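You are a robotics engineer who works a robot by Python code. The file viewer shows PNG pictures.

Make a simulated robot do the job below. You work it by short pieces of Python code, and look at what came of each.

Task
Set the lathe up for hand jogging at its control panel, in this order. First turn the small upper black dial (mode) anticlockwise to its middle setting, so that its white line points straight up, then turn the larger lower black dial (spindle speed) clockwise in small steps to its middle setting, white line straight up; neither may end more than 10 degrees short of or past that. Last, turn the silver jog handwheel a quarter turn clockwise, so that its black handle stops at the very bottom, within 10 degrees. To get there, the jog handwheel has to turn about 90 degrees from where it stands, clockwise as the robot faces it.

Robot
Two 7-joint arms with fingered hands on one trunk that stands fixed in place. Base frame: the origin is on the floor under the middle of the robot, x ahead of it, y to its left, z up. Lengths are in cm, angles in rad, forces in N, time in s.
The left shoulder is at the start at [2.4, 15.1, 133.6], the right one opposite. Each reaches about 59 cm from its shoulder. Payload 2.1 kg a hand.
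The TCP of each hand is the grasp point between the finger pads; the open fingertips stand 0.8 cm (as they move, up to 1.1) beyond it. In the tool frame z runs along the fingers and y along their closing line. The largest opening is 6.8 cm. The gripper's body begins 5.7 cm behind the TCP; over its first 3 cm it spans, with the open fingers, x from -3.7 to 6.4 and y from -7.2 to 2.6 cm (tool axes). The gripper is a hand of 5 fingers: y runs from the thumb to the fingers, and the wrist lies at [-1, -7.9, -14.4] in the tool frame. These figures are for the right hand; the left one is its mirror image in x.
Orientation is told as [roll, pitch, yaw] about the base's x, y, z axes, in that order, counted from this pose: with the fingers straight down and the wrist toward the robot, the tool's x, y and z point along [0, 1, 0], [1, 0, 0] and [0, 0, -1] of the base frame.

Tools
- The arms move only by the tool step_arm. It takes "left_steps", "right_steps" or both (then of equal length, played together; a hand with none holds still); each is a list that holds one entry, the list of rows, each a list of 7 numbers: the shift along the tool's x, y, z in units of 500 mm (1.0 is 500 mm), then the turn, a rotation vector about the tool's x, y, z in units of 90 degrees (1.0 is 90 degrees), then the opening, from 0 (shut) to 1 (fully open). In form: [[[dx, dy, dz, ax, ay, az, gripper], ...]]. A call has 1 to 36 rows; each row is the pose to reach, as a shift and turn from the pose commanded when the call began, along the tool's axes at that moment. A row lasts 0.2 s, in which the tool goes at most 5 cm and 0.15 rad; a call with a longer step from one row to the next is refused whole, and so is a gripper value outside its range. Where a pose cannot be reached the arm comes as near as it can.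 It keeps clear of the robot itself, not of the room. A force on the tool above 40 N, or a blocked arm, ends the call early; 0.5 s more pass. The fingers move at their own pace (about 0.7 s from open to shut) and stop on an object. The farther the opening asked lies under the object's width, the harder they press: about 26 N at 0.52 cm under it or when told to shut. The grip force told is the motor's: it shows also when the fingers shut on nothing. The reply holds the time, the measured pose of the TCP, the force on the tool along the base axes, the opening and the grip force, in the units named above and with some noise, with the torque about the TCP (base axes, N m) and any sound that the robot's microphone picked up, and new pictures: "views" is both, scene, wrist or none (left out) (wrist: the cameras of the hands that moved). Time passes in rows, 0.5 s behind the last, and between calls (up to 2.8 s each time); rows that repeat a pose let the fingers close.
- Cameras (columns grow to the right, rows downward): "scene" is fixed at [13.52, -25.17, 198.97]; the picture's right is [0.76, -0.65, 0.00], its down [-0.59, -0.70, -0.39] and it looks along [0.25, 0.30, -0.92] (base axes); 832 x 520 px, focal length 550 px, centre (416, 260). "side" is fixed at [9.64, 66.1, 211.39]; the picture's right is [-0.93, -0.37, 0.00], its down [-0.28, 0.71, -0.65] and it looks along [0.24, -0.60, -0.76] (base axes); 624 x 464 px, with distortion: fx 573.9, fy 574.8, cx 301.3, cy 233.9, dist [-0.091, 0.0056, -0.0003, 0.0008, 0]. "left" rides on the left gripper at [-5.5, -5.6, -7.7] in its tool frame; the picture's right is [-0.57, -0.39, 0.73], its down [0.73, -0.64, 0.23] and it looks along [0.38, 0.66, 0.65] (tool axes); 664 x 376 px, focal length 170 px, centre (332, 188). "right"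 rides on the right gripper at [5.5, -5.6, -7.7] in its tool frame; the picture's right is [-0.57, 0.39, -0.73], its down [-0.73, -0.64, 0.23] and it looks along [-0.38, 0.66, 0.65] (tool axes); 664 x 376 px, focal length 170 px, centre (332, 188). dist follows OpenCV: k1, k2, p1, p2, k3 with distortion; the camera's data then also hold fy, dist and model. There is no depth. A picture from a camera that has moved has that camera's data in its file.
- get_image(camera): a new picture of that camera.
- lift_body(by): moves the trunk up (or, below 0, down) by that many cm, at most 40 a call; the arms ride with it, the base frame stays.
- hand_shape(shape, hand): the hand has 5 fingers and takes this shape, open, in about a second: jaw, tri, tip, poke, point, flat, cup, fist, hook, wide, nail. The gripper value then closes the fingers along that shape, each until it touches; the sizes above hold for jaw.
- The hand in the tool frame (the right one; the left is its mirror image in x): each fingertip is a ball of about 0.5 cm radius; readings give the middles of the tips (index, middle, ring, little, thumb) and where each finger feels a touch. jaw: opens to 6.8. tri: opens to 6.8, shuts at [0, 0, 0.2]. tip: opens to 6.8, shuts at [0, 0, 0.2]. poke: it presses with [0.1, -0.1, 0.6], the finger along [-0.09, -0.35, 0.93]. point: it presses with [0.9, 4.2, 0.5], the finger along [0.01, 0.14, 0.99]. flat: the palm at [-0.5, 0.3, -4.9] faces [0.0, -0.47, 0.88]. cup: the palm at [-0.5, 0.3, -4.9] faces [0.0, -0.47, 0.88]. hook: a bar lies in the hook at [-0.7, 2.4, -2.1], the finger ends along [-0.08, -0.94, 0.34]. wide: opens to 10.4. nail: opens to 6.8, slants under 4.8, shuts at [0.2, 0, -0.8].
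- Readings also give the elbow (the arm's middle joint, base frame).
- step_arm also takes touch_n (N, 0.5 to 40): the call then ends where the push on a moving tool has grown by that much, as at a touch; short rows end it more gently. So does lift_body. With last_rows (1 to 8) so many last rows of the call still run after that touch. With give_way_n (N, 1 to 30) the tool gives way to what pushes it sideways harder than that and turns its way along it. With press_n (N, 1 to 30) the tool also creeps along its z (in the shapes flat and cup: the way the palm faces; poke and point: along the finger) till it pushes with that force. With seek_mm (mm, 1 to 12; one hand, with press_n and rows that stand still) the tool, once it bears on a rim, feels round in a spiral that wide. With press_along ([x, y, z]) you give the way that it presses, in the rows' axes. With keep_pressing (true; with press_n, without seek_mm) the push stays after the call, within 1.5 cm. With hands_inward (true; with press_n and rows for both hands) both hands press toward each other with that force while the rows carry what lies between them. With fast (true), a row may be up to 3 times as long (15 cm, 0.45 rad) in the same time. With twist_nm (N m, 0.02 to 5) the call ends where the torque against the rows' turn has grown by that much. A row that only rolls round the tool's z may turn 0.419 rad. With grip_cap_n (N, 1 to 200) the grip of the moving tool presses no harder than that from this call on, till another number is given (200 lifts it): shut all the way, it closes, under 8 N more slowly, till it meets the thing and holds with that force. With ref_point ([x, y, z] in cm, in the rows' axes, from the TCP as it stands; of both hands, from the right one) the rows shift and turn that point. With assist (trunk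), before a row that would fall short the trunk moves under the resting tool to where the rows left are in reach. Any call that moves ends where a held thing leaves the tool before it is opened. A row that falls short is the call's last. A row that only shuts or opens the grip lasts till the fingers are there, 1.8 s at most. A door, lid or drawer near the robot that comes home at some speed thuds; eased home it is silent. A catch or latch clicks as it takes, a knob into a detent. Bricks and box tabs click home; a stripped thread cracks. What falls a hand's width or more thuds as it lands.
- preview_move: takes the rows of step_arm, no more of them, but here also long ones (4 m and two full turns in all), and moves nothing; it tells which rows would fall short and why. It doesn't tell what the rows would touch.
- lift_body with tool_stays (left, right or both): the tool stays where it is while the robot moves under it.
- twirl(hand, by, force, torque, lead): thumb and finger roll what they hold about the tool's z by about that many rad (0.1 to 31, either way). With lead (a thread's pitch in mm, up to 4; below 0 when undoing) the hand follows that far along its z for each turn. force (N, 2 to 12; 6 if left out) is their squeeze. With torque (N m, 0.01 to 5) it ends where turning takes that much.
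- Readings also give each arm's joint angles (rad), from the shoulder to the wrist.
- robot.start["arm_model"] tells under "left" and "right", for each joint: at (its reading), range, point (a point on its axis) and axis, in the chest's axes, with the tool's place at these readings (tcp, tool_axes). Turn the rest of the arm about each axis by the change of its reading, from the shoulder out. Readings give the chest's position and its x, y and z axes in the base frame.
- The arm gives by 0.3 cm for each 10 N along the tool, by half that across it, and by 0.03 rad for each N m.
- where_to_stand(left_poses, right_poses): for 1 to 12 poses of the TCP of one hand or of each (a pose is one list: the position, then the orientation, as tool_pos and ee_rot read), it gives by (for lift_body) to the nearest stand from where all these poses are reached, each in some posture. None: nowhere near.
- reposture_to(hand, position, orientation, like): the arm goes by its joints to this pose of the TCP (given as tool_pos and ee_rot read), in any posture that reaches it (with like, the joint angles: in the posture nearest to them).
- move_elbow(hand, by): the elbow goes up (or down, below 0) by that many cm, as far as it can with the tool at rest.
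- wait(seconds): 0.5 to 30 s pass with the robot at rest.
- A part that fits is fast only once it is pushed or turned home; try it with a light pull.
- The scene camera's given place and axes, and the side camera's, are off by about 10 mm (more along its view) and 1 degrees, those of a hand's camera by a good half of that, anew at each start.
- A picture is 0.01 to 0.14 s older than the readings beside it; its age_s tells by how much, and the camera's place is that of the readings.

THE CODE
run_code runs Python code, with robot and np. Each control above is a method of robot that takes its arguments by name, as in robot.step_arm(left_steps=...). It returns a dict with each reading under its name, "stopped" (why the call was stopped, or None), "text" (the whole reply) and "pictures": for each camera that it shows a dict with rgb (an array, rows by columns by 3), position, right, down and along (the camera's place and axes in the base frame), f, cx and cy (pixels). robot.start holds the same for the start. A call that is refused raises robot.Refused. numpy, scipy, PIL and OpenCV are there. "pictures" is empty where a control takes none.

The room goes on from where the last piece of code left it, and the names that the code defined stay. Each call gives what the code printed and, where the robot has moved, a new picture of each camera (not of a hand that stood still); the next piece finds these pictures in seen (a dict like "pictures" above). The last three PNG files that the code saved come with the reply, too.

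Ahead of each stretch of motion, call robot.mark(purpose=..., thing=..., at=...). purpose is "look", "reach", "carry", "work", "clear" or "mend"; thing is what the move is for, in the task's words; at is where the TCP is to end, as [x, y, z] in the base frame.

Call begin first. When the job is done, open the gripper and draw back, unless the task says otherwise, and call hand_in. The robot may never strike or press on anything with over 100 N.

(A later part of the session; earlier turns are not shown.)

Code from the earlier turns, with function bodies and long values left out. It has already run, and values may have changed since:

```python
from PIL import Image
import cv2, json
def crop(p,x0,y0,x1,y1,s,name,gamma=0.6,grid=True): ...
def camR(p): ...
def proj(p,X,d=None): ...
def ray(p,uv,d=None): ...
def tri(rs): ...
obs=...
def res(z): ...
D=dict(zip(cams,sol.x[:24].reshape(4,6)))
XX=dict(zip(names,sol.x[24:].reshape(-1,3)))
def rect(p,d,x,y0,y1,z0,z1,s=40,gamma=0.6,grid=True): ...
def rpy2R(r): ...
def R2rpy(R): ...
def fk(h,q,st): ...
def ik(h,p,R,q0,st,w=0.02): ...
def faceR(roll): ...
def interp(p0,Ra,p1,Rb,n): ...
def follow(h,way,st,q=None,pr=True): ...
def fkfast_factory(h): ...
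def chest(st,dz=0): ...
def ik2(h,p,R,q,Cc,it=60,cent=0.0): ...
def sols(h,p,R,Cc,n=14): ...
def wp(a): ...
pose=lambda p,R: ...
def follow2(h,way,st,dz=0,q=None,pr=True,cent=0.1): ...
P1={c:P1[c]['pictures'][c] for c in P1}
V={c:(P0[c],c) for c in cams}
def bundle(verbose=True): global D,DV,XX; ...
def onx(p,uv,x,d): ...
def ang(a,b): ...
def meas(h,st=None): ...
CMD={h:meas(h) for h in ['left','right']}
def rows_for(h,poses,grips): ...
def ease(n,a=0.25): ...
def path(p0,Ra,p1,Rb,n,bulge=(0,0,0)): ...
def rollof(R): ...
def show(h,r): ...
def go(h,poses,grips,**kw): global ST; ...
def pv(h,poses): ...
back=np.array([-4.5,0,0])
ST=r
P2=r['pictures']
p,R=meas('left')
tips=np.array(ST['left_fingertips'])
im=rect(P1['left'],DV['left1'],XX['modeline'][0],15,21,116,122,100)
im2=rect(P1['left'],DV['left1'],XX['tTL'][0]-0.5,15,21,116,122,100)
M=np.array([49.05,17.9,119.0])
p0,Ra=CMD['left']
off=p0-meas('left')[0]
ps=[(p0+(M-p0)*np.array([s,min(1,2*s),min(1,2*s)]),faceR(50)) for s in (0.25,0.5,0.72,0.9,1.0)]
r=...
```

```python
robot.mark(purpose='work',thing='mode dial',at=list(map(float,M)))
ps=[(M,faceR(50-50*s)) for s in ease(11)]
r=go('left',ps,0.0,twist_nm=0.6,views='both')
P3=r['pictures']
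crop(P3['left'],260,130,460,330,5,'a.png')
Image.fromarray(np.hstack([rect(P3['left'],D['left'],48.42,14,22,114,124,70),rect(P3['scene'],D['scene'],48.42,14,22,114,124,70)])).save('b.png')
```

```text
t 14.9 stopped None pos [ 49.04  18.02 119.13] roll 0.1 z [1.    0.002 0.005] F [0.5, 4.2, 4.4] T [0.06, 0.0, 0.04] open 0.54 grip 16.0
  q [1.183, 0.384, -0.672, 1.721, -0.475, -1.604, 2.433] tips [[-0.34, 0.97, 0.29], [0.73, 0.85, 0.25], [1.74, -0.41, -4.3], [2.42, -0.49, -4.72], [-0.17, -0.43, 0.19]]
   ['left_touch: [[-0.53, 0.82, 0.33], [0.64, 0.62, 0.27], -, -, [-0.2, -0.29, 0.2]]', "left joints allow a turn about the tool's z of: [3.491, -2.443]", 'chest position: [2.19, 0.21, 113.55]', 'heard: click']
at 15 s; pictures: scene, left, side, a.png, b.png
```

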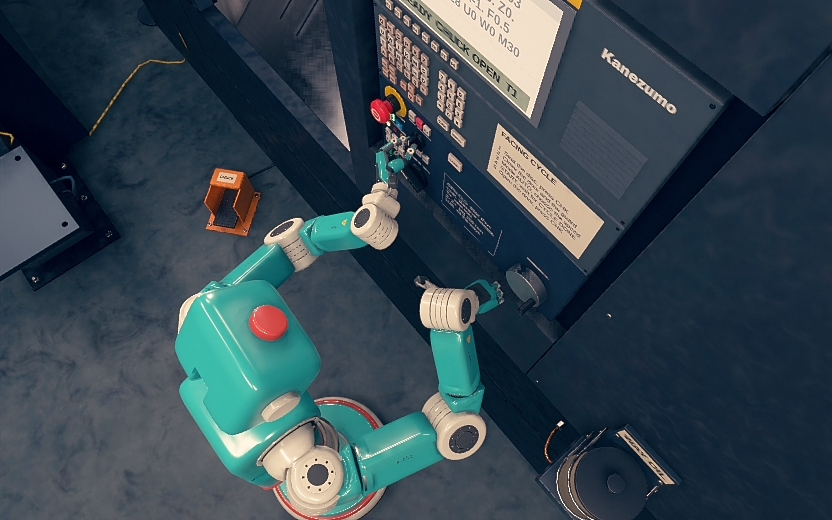

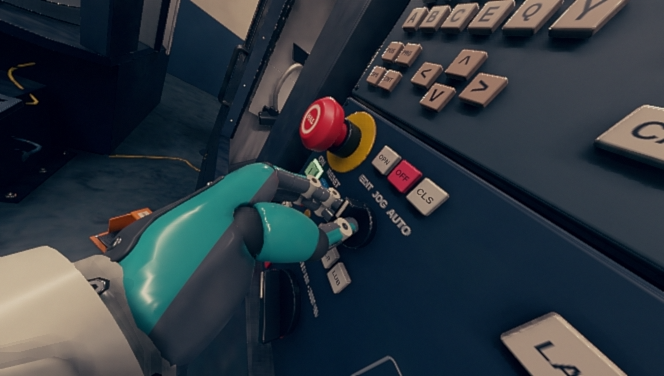

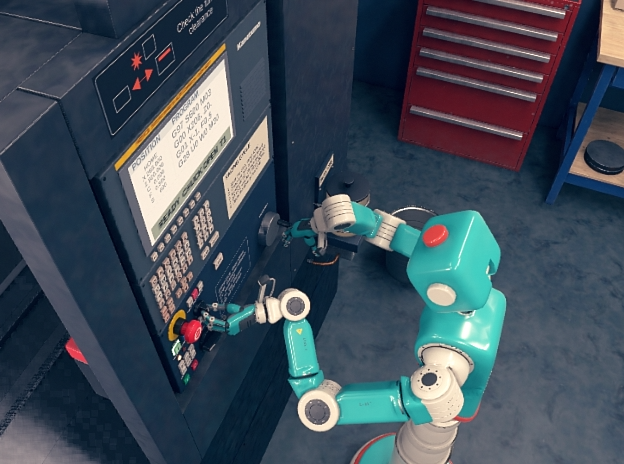

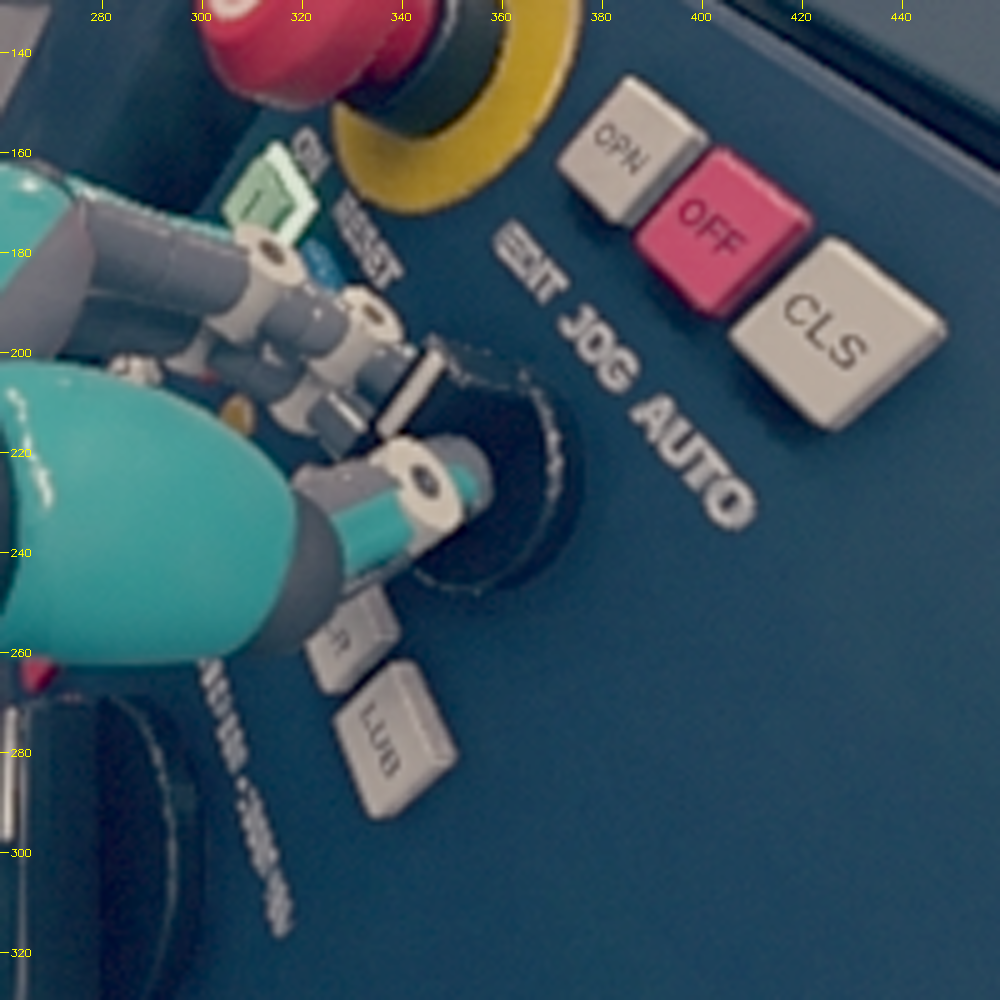

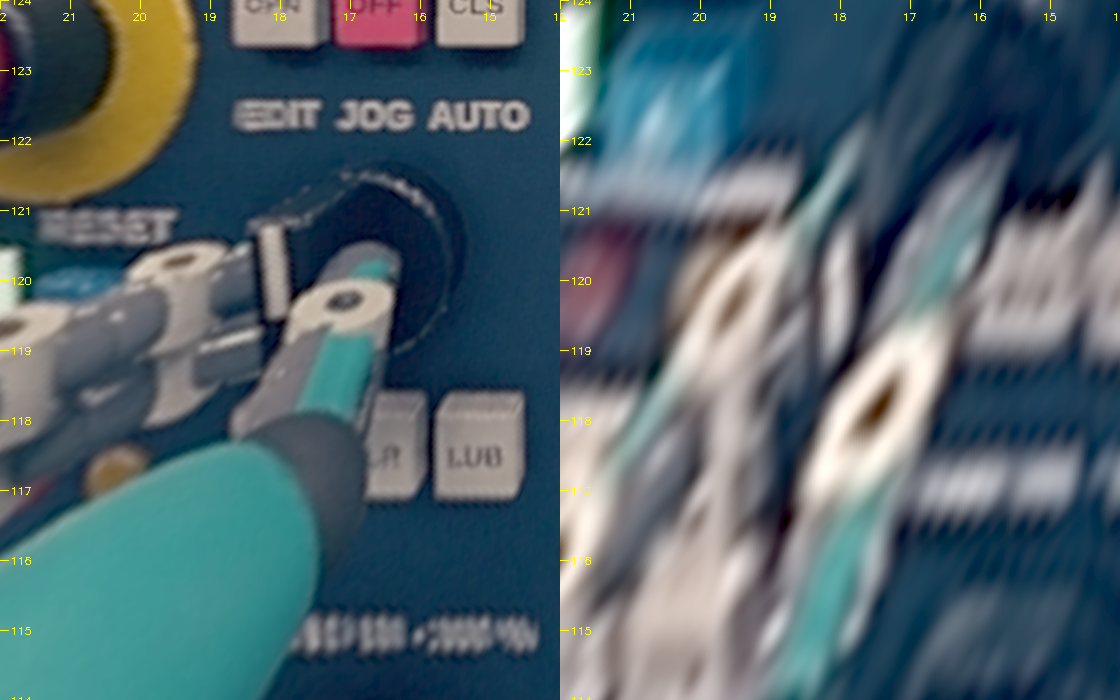

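```python
crop(P3['left'],235,250,335,376,8,'a.png')
V['left3']=(P3['left'],'left')
obs['kOPN']['left3']=(383.8,160); obs['kOFF']['left3']=(402,176); obs['kCLS']['left3']=(424.5,196.5); obs['kLUB']['left3']=(336,278); obs['amber']['left3']=(307,212.7)
bundle(False)
print({k:XX[k].round(2).tolist() for k in ['sp0','sp1','kOFF','kCLR','tTL','m0','m1']}, DV['left3'].round(3))
Image.fromarray(np.hstack([rect(V[v][0],DV[v],48.4,14,22,103.5,111.5,60) for v in ['left3','left1','right']])).save('b.png')
Image.fromarray(np.hstack([rect(V[v][0],DV[v],50.4,14,22,103.5,111.5,60) for v in ['left3','left1','left2']])).save('c.png')
Sp=np.array([49.05,17.9,107.5])
def mk(roll):
    pre=[(M,faceR(0))]*2+[(M+[-0.8,0,0],faceR(0)),(M+[-2.2,0,0],faceR(0))]
    return pre
tst=[(M+[-3,0,0],faceR(0))]+interp(M+[-3,0,0],faceR(0),Sp+back,faceR(-72),12)+[(Sp,faceR(a)) for a in range(-72,9,6)]+[(Sp+[-10,0,0],faceR(0))]
pv('left',tst)
```

```text
{'sp0': [48.48, 20.66, 108.38], 'sp1': [48.43, 18.57, 107.56], 'kOFF': [50.66, 17.98, 123.63], 'kCLR': [50.66, 18.03, 115.22], 'tTL': [51.02, 11.21, 116.31], 'm0': [48.57, 17.92, 119.09], 'm1': [48.49, 16.79, 120.04]} [-0.287  0.075 -0.512  0.    -0.001  0.   ]
every row is in reach
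left fingertips at the last pose, as now bent (base frame): [[39.3, 18.8, 107.9], [39.2, 18.7, 106.8], [34.7, 17.5, 105.8], [34.4, 17.4, 105.1], [39.2, 17.3, 107.7]]
at 15 s; pictures: scene, side, a.png, b.png, c.png
```

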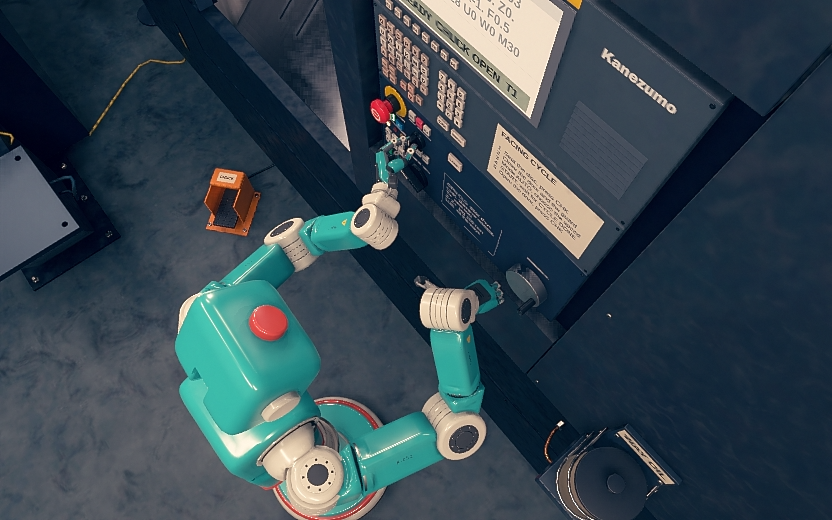

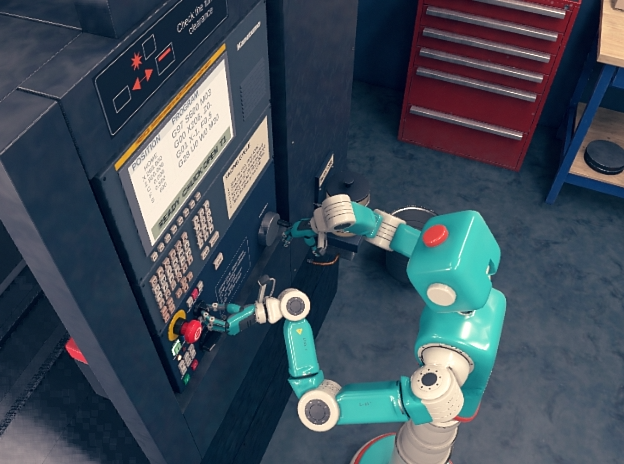

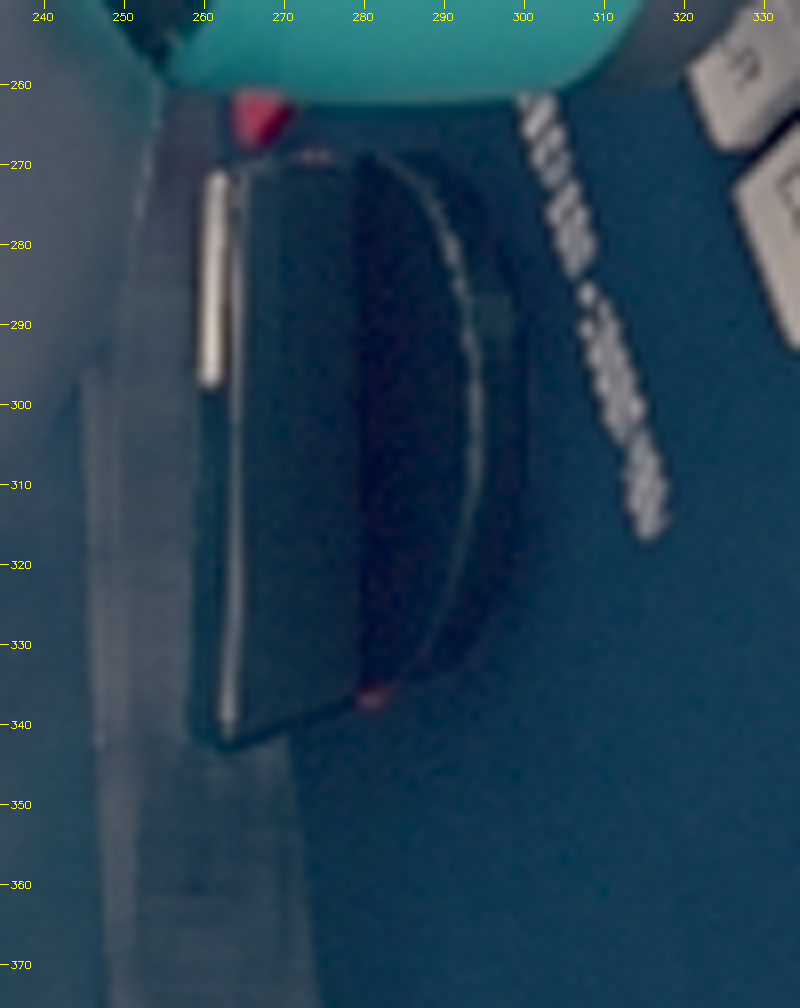

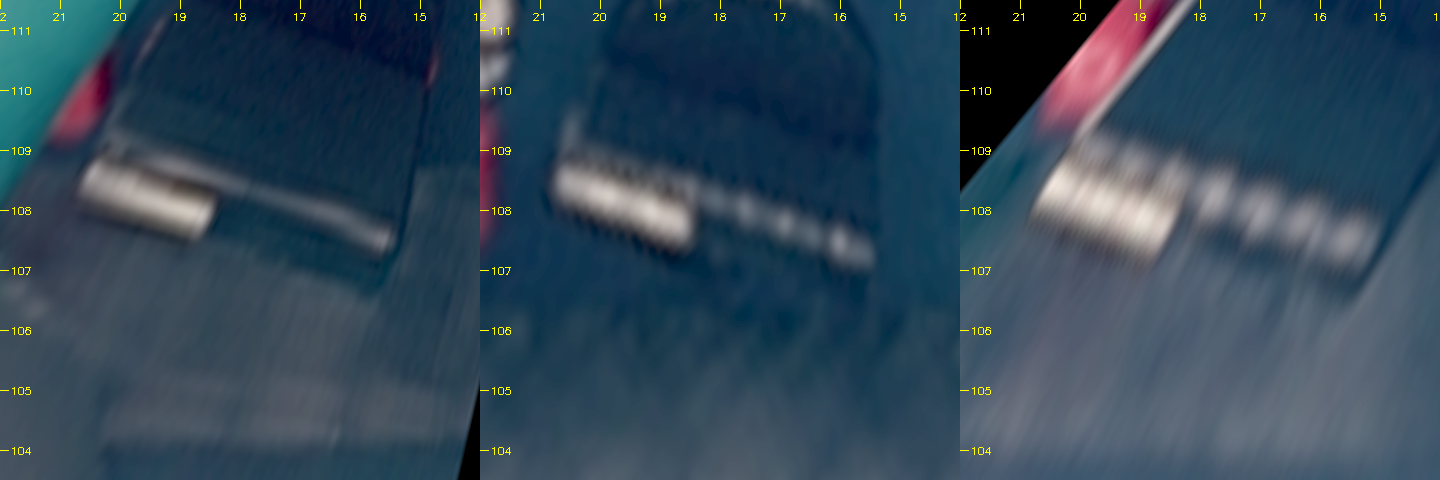

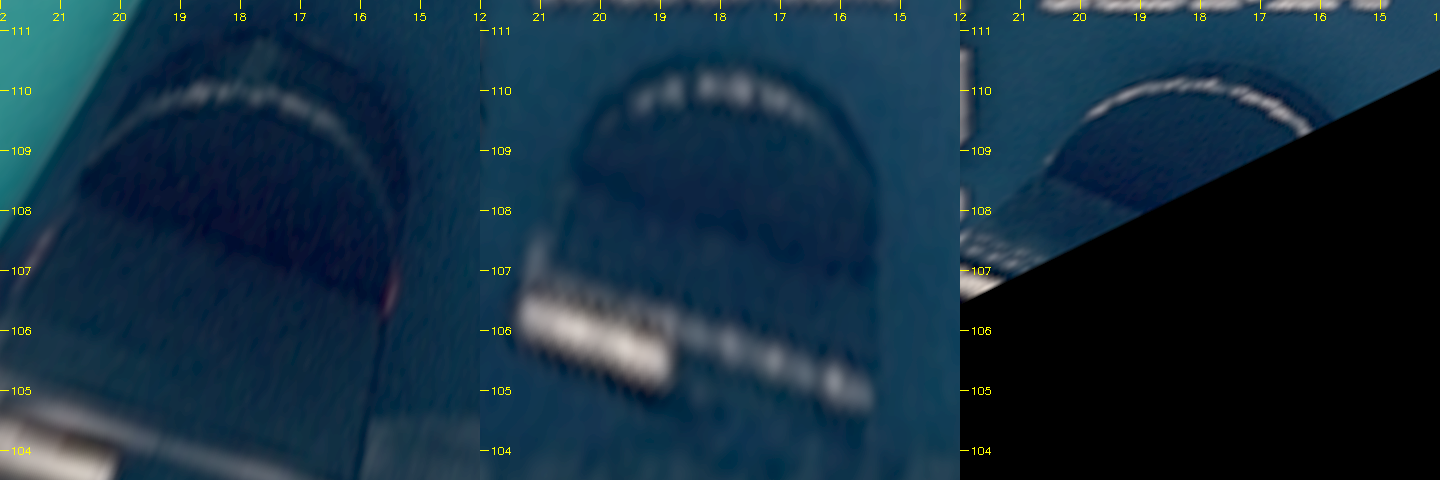

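```python
Sp=np.array([49.1,18.03,107.45])
robot.mark(purpose='clear',thing='mode dial',at=list(map(float,M+[-2.5,0,0])))
r=go('left',[(M,faceR(0)),(M+[-0.01,0,0],faceR(0)),(M+[-0.8,0,0],faceR(0)),(M+[-2.5,0,0],faceR(0))],[0.38]*4,views='both')
P4=r['pictures']
Image.fromarray(np.hstack([rect(P4['left'],D['left'],48.48,14,22,114,124,70),rect(P4['scene'],D['scene'],48.48,14,22,114,124,70)])).save('b.png')
```

```text
t 17.8 stopped None pos [ 46.43  17.84 119.04] roll 0.1 z [1.    0.    0.002] F [-0.2, 0.6, 0.0] T [0.0, 0.01, -0.01] open 2.63 grip 0.1
  q [1.133, 0.417, -0.653, 1.89, -0.476, -1.7, 2.381] tips [[-0.67, 1.72, 0.3], [0.61, 1.85, 0.17], [1.7, -0.35, -3.64], [2.44, -0.48, -4.17], [-0.02, -1.87, 0.22]]
   ["left joints allow a turn about the tool's z of: [6.283, -2.269]", 'chest position: [2.21, -0.06, 113.57]']
at 18 s; pictures: scene, left, side, b.png
```

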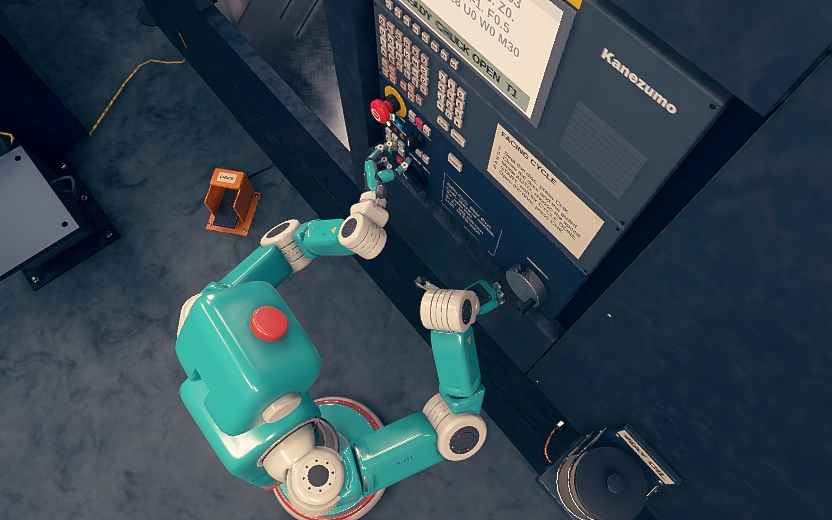

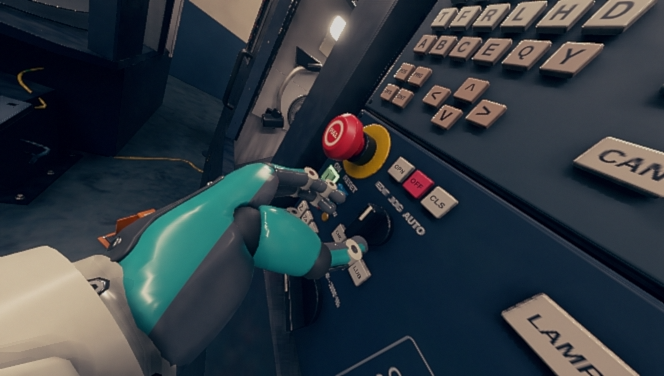

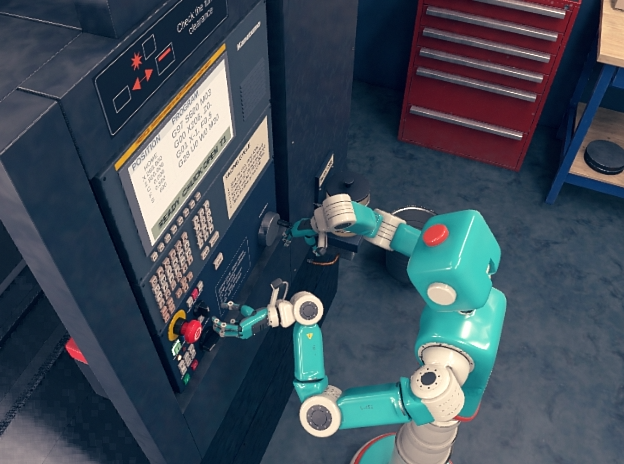

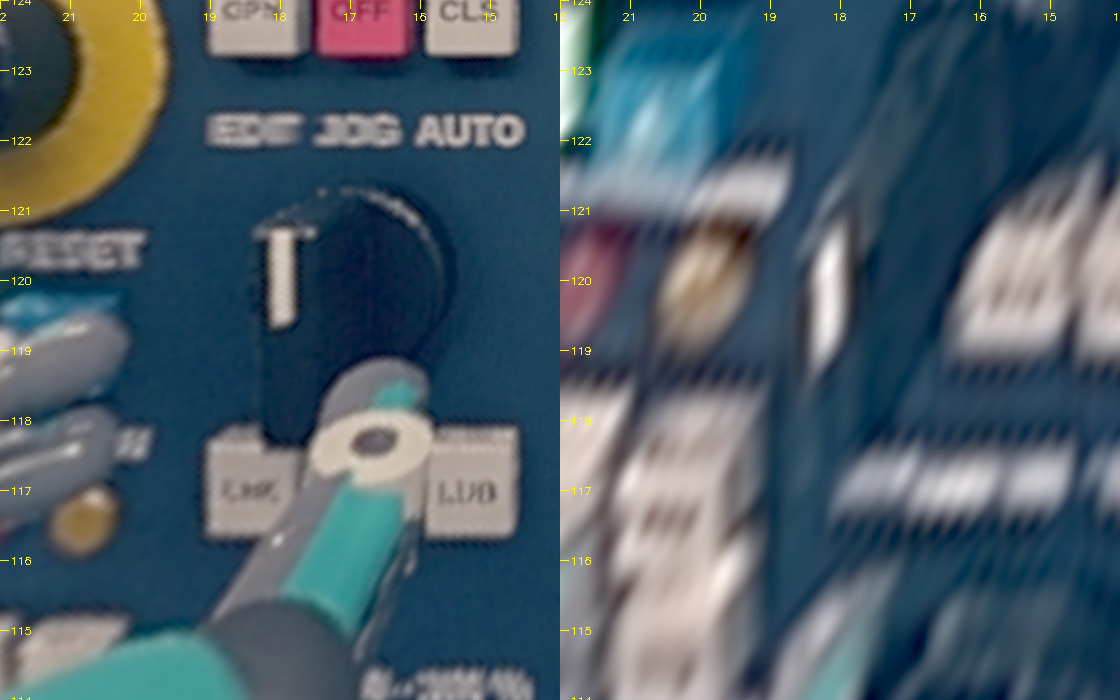

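```python
pre=Sp+[-3,0,0]
robot.mark(purpose='reach',thing='spindle speed dial',at=list(map(float,pre)))
ps=path(*CMD['left'],pre,faceR(-71.5),12,bulge=(-1.2,0,0))
r=go('left',ps,0.42,views='both')
P5=r['pictures']
crop(P5['left'],280,130,480,330,5,'a.png')
Image.fromarray(np.hstack([rect(P5['left'],D['left'],48.48,13,23,103,113,70),rect(P5['left'],D['left'],50.45,13,23,103,113,70)])).save('b.png')
```

```text
t 20.5 stopped None pos [ 45.92  17.97 107.47] roll -71.5 z [1.    0.001 0.004] F [1.4, 0.6, 0.2] T [-0.01, 0.02, 0.03] open 2.81 grip 0.0
  q [0.763, -0.014, -0.017, 1.967, -0.213, -1.698, 2.868] tips [[-0.56, 1.93, 0.23], [0.63, 1.87, 0.14], [1.7, -0.35, -3.64], [2.44, -0.48, -4.17], [-0.01, -1.87, 0.15]]
   ["left joints allow a turn about the tool's z of: [6.283, -1.047]", 'chest position: [2.21, -0.1, 113.62]']
at 21 s; pictures: scene, left, side, a.png, b.png
```

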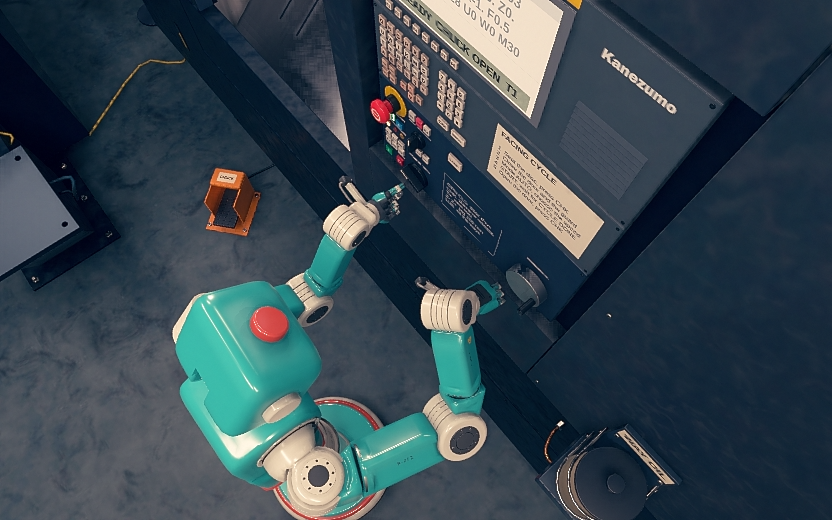

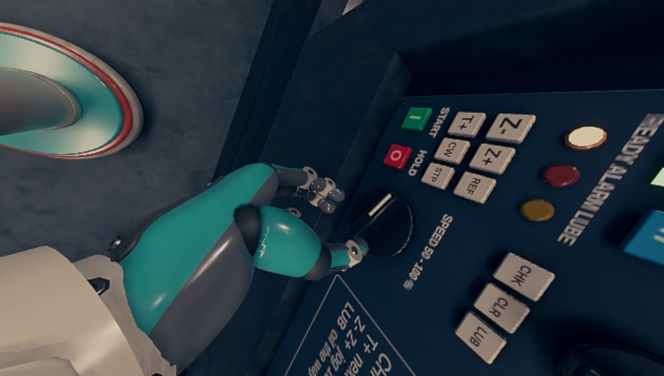

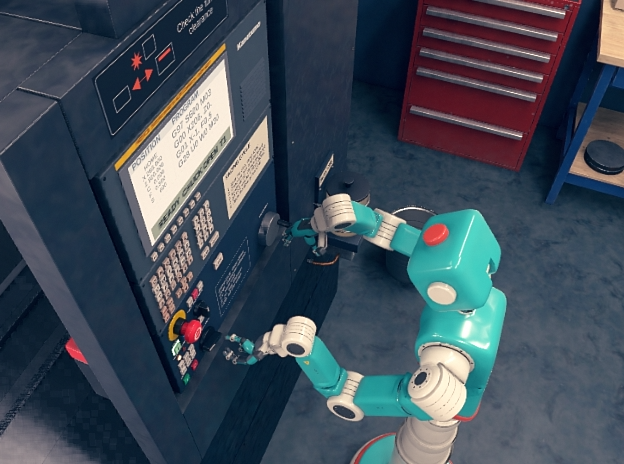

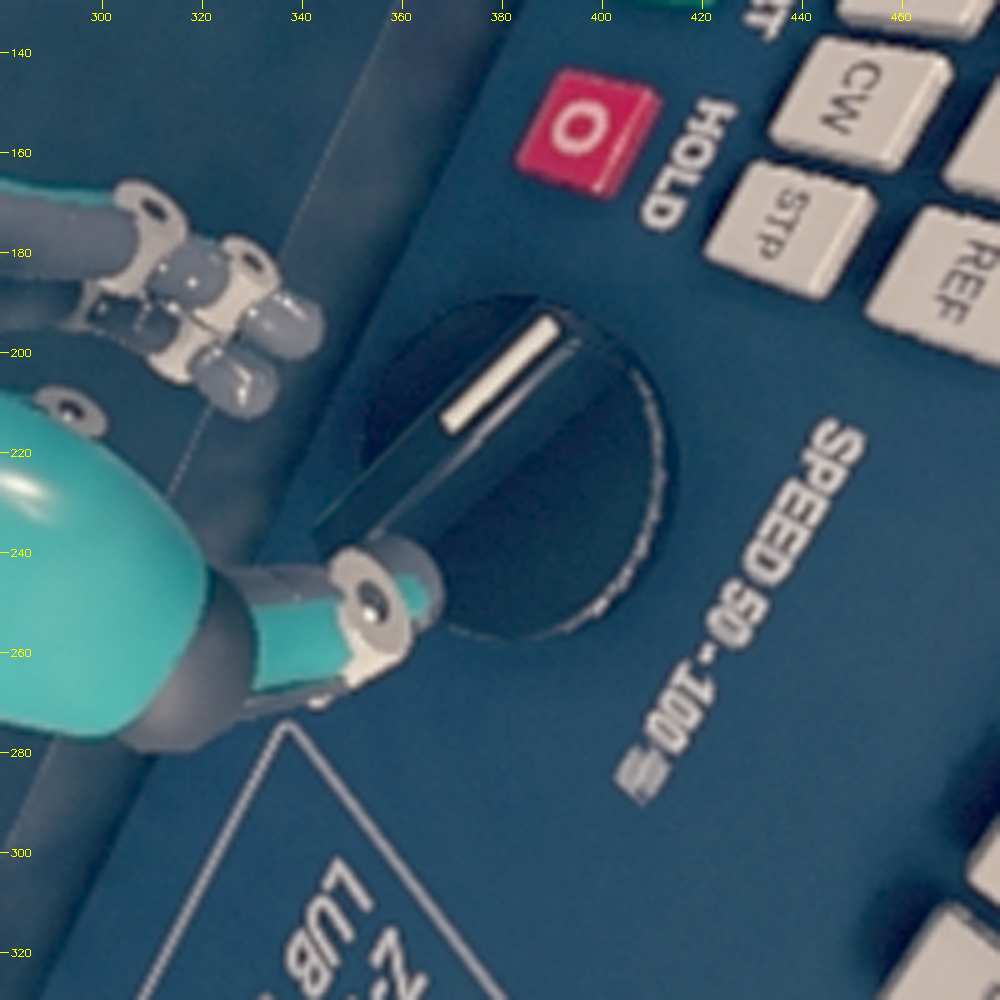

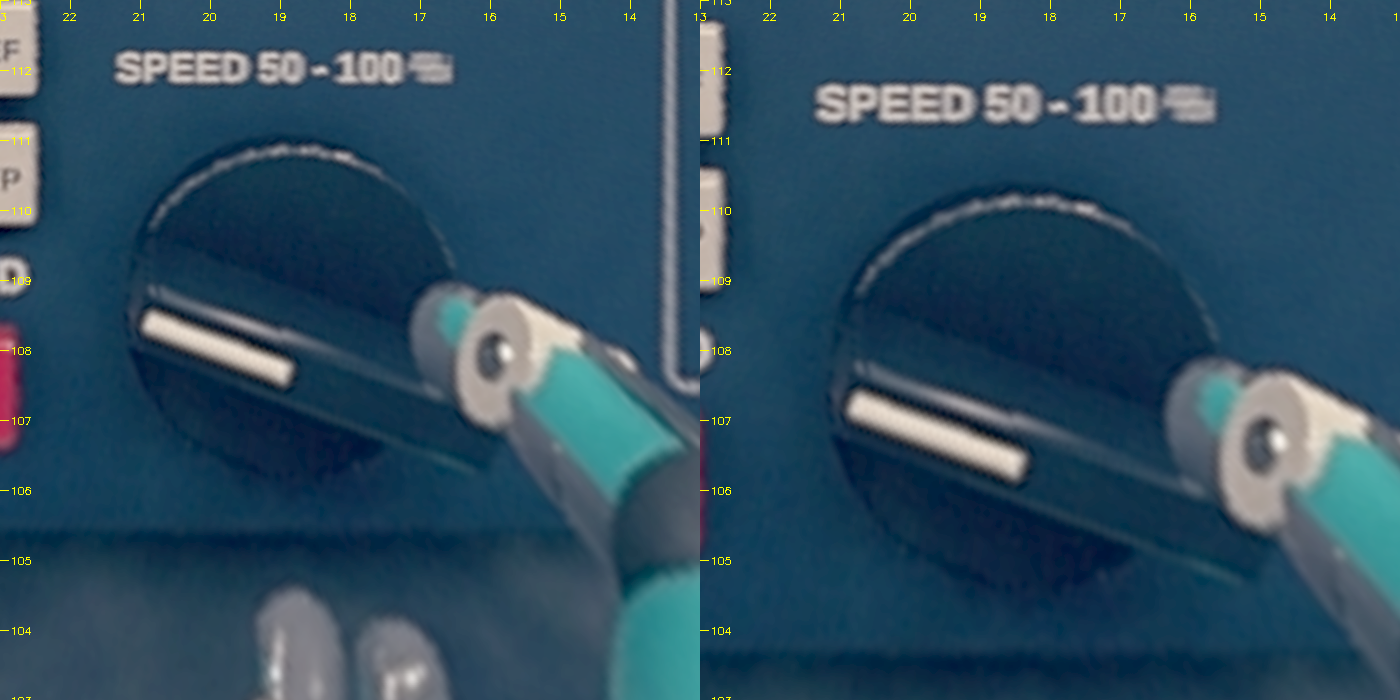

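```python
V['left5']=(P5['left'],'left'); V['left4']=(P4['left'],'left')
def blob(p,uv,rad=14,thr=0.5,ch=None):
    im=p['rgb'].astype(float); g=im[...,0] if ch is None else im[...,ch]
    x,y=map(int,np.round(uv)); s=8
    c=cv2.resize(g[y-rad:y+rad+1,x-rad:x+rad+1],None,fx=s,fy=s,interpolation=cv2.INTER_CUBIC)
    return c
crop(P5['left'],390,90,620,376,4,'a.png')
crop(P4['left'],310,140,470,300,6,'b.png')
```

```text
at 21 s; pictures: a.png, b.png
```

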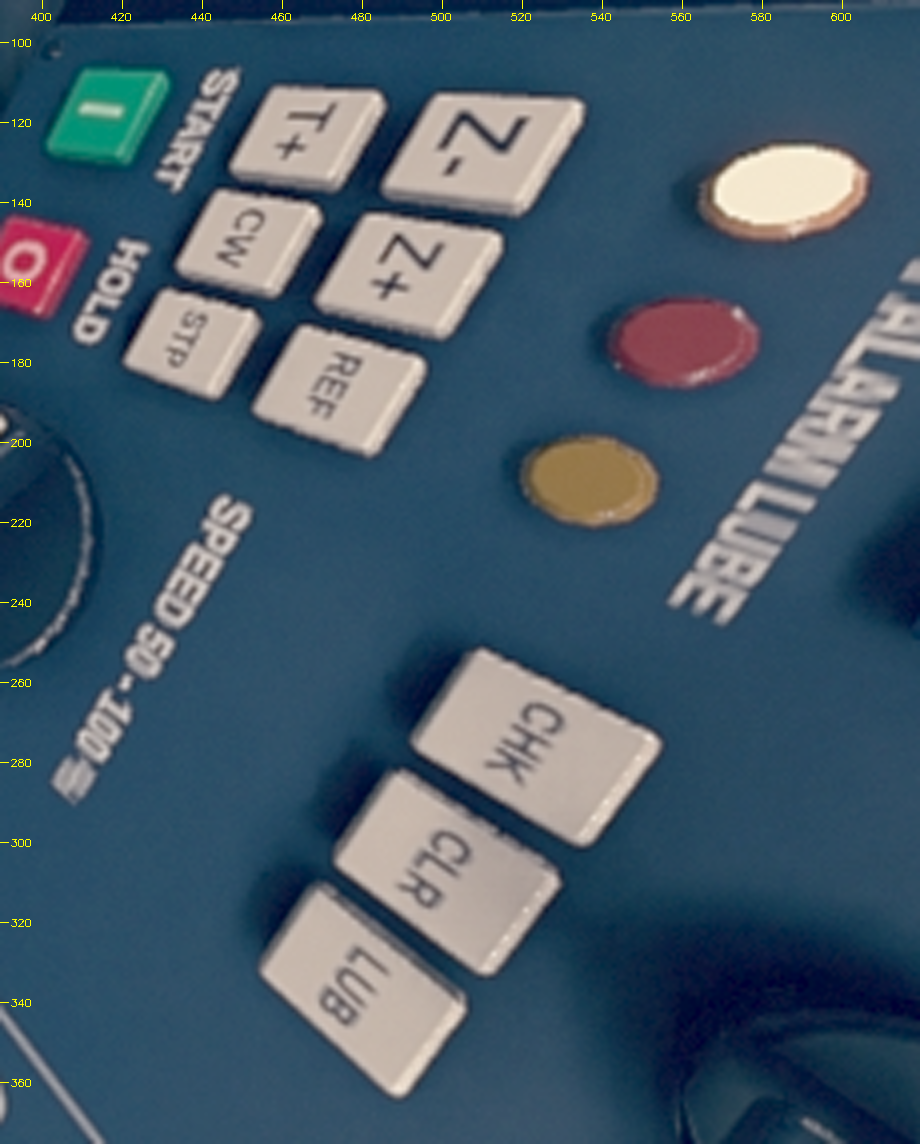

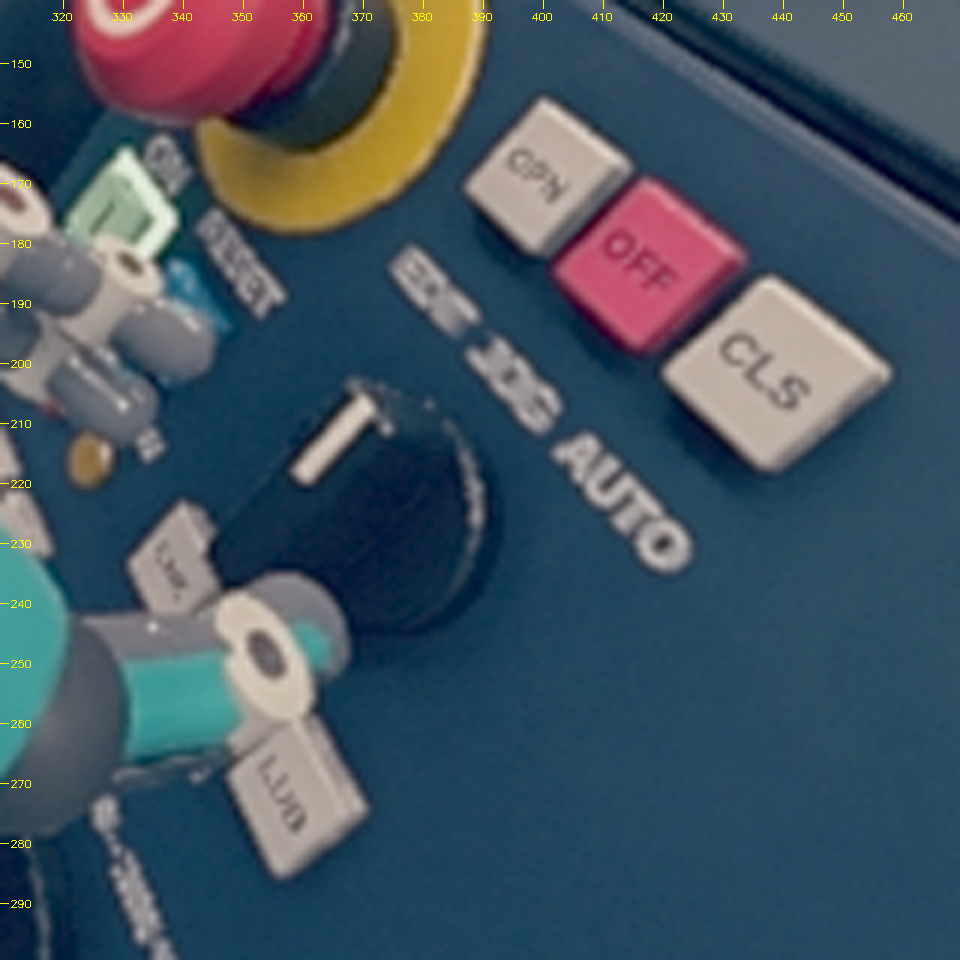

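```python
for k,uv in dict(kCHK=(520.5,275),kCLR=(498.3,306.5),kLUB=(477.7,336),red=(395.6,155),green=(415,116.8),tBL=(337,274),sp0=(390.3,193.5),sp1=(368.7,215.3)).items(): obs[k]['left5']=uv
for k,uv in dict(kOPN=(399,168.7),kOFF=(416.3,182.8),kCLS=(437,201.5),kLUB=(356.5,272),kCHK=(338.2,234.8),amber=(324,216.5)).items(): obs[k]['left4']=uv
obs['sp0']['left3']=(261.8,271); obs['sp1']['left3']=(260.6,297.5)
obs['n0']={'left4':(359.3,219.3)}; del obs['n0']
bundle()
print({v:DV[v].round(3) for v in DV if v.startswith('left')})
print('speed',ang(XX['sp1'],XX['sp0']))
xb=XX['sp0'][0]
a=onx(P4['left'],(359.2,219.5),xb,DV['left4']); b=onx(P4['left'],(370.8,205.7),xb,DV['left4']); print('mode',a,b,ang(a,b))
Image.fromarray(np.hstack([rect(P5['left'],DV['left5'],xb,13,23,103,113,70),rect(P5['left'],DV['left5'],xb+2,13,23,103,113,70)])).save('b.png')
```

```text
scene [-0.078 -0.197  0.046  0.004  0.002 -0.007]
side [-0.202  0.051  0.008 -0.001 -0.007 -0.002]
left [-0.328  0.113 -0.282 -0.001 -0.     0.002]
right [ 0.008 -0.285  0.894 -0.002 -0.011  0.004]
pTL [ 51.05   2.52 139.36] {'scene': [-0.5, 0.0], 'side': [-0.1, -0.1]}
pBL [ 51.04   2.54 127.77] {'scene': [-0.0, -0.1], 'side': [-0.0, -0.0], 'right': [0.0, 0.1], 'left': [-0.1, -0.1]}
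pTR [ 50.94 -16.5  139.36] {'scene': [0.3, 0.1], 'side': [0.0, 0.4], 'right': [0.0, -0.0]}
pBR [ 50.95 -16.51 127.77] {'scene': [-0.2, -0.0], 'side': [-0.1, -0.1]}
tTL [ 51.08  11.34 116.23] {'scene': [0.2, -0.0], 'side': [0.0, 0.1], 'left': [0.2, -0.5], 'right': [-0.1, -0.0], 'left1': [0.3, -0.0], 'left2': [-0.3, -0.1]}
tBL [ 51.06  11.38 105.69] {'scene': [0.2, 0.4], 'side': [0.0, -0.2], 'left': [0.1, -0.2], 'right': [0.0, 0.1], 'left1': [-0.1, -0.2], 'left5': [0.1, -0.1]}
hl0 [ 50.92  -9.42 115.96] {'scene': [-0.1, 0.3], 'side': [-0.3, 0.5], 'left': [0.0, -0.4], 'right': [0.2, 0.2], 'right1': [-0.2, -0.2]}
hl1 [ 50.89 -14.49 115.95] {'scene': [-0.1, 0.0], 'side': [0.6, -0.5], 'right': [-0.0, -0.5]}
modeline [ 48.56  17.45 119.51] {'scene': [0.3, -0.2], 'side': [-0.0, -0.1], 'left': [0.1, -0.1], 'left1': [0.2, -0.1], 'left2': [-0.3, 0.0]}
sp0 [ 48.56  20.82 108.29] {'scene': [-0.4, -0.5], 'side': [-0.1, -0.2], 'left': [-0.1, -0.6], 'right': [0.2, -0.2], 'left1': [0.5, -0.0], 'left2': [-0.3, 0.0], 'left5': [-0.0, 0.0], 'left3': [-0.0, 0.0]}
sp1 [ 48.49  18.7  107.57] {'scene': [0.2, 0.3], 'side': [-0.0, -0.4], 'left': [-0.5, -0.1], 'right': [-0.2, -0.1], 'left1': [-0.6, -0.3], 'left5': [-0.1, -0.2], 'left3': [-0.1, 0.3]}
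estop [ 46.69  24.82 122.66] {'scene': [0.2, 0.0], 'side': [0.2, 0.0], 'left': [-0.2, 0.1]}
green [ 50.76  27.29 105.75] {'scene': [0.1, 0.3], 'side': [-0.1, 0.3], 'left': [0.1, 0.2], 'left1': [0.1, 0.2], 'left2': [0.0, -0.1], 'left5': [0.1, 0.2]}
red [ 50.74  23.87 105.76] {'scene': [-0.3, -0.1], 'side': [0.1, 0.3], 'left': [0.1, 0.2], 'left1': [-0.2, 0.2], 'left2': [0.3, 0.0], 'left5': [0.0, 0.2]}
htip [ 45.67 -14.79 109.98] {'scene': [0.2, -0.4], 'left': [0.0, 0.1], 'right': [-0.1, 0.5]}
tTR [ 51.01  -3.35 116.24] {'right': [-0.1, 0.1], 'left': [0.1, 0.1]}
tBR [ 51.    -3.35 105.69] {'right': [-0.1, -0.2], 'left': [-0.2, 0.2], 'right1': [0.2, 0.2]}
amber [ 50.96  23.19 114.45] {'scene': [-0.2, -0.2], 'left': [-0.0, 0.1], 'left1': [0.1, -0.1], 'left3': [-0.2, 1.4], 'left4': [0.3, -0.7]}
kCLS [ 50.74  16.21 123.53] {'left2': [0.3, -0.0], 'left1': [-0.1, 0.1], 'left': [0.1, 0.3], 'left3': [0.0, -0.0], 'left4': [-0.0, -0.1]}
kOFF [ 50.74  18.11 123.55] {'left2': [0.3, -0.1], 'left1': [-0.1, 0.1], 'left': [0.0, 0.2], 'left3': [0.0, -0.3], 'left4': [-0.1, 0.3]}
kOPN [ 50.71  19.98 123.54] {'left2': [0.3, 0.2], 'left1': [-0.1, 0.1], 'left': [0.4, 0.1], 'left3': [0.1, -0.1], 'left4': [-0.0, -0.1]}
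kLUB [ 50.68  16.23 115.14] {'left2': [0.0, -0.0], 'left1': [-0.0, -0.1], 'left': [-0.3, 0.2], 'left3': [-0.0, -0.4], 'left5': [-0.2, 0.1], 'left4': [0.1, 0.1]}
kCLR [ 50.69  18.13 115.14] {'left2': [0.1, 0.1], 'left1': [0.2, 0.0], 'left5': [0.1, -0.0]}
kCHK [ 50.71  20.03 115.15] {'left2': [0.2, 0.1], 'left1': [-0.0, -0.1], 'left5': [0.1, -0.0], 'left4': [-0.3, -0.1]}
m0 [ 48.64  18.04 119.02] {'left2': [-0.2, 0.1], 'left1': [-0.0, -0.3]}
m1 [ 48.56  16.91 119.97] {'left2': [0.1, -0.1], 'left1': [0.0, 0.1]}
{'left': array([-0.334,  0.131, -0.292, -0.001, -0.001,  0.002]), 'left1': array([-0.308,  0.082, -0.293,  0.   , -0.   ,  0.002]), 'left2': array([-0.281,  0.181, -0.249, -0.001,  0.   ,  0.003]), 'left3': array([-0.338,  0.06 , -0.38 , -0.001, -0.001,  0.002]), 'left5': array([-0.331,  0.158, -0.267, -0.001, -0.   ,  0.003]), 'left4': array([-0.394,  0.079, -0.25 ,  0.   , -0.001,  0.002])}
speed -71.31668541756282
mode [ 48.56215333  18.17989493 119.16219571] [ 48.56215333  18.25791708 120.55164103] -3.2139807172208514
at 21 s; pictures: b.png
```

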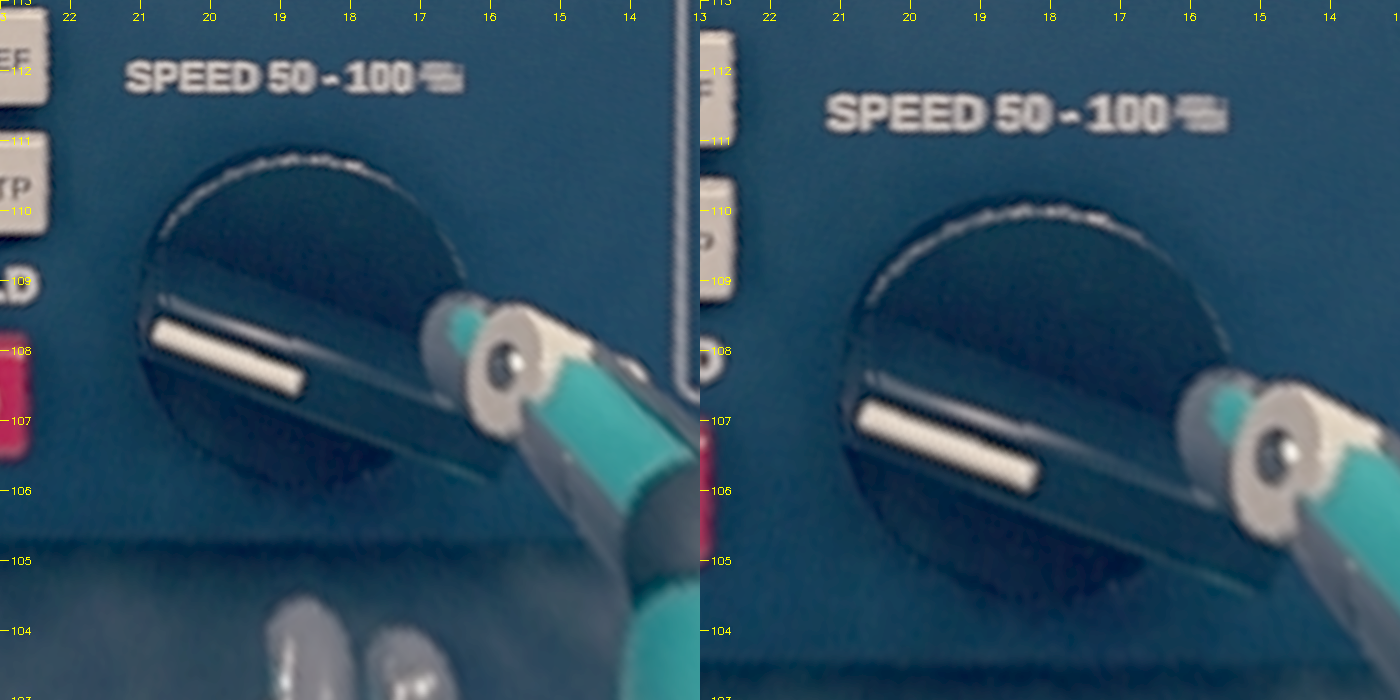

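```python
Sp=np.array([49.25,18.24,107.33])
robot.mark(purpose='reach',thing='spindle speed dial',at=list(map(float,Sp)))
p0,Ra=CMD['left']
ps=[(p0+(Sp-p0)*np.array([s,min(1,2*s),min(1,2*s)]),faceR(-70.3)) for s in (0.3,0.6,0.85,1.0)]
r=go('left',ps,0.42,touch_n=6)
if r['stopped'] is None:
    r=go('left',[(Sp,faceR(-70.3))],0.0,grip_cap_n=18,views='both')
    crop(r['pictures']['left'],260,130,460,330,5,'a.png')
    Image.fromarray(rect(r['pictures']['left'],D['left'],xb,13,23,103,113,70)).save('b.png')
```

```text
t 22.1 stopped None pos [ 49.23  17.97 107.51] roll -70.3 z [ 1.    -0.001 -0.   ] F [0.6, -0.2, 0.0] T [0.0, 0.0, 0.0] open 2.81 grip 0.0
  q [0.846, -0.016, -0.016, 1.763, -0.223, -1.58, 2.875] tips [[-0.56, 1.93, 0.23], [0.63, 1.87, 0.14], [1.7, -0.35, -3.64], [2.44, -0.48, -4.17], [-0.01, -1.87, 0.15]]
   ["left joints allow a turn about the tool's z of: [5.236, -1.396]", 'chest position: [2.24, -0.1, 113.62]']
t 23.8 stopped None pos [ 49.23  18.08 107.41] roll -70.3 z [ 1.    -0.    -0.001] F [0.4, 0.8, 0.1] T [0.03, 0.05, 0.01] open 0.58 grip 18.1
  q [0.845, -0.016, -0.016, 1.766, -0.223, -1.581, 2.875] tips [[-0.73, 0.73, 0.3], [0.57, 0.78, 0.24], [1.72, -0.41, -3.85], [2.4, -0.5, -4.26], [-0.06, -0.65, 0.15]]
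   ['left_mean force: [0.09, 0.04, -0.05]', 'left_touch: [[-0.66, 0.65, 0.35], [0.56, 0.66, 0.22], -, -, [-0.09, -0.34, 0.11]]', 'right_mean force: [-0.17, 0.18, -0.1]', "left joints allow a turn about the tool's z of: [5.236, -1.396]", 'chest position: [2.18, 0.04, 113.54]']
at 24 s; pictures: scene, left, side, a.png, b.png
```

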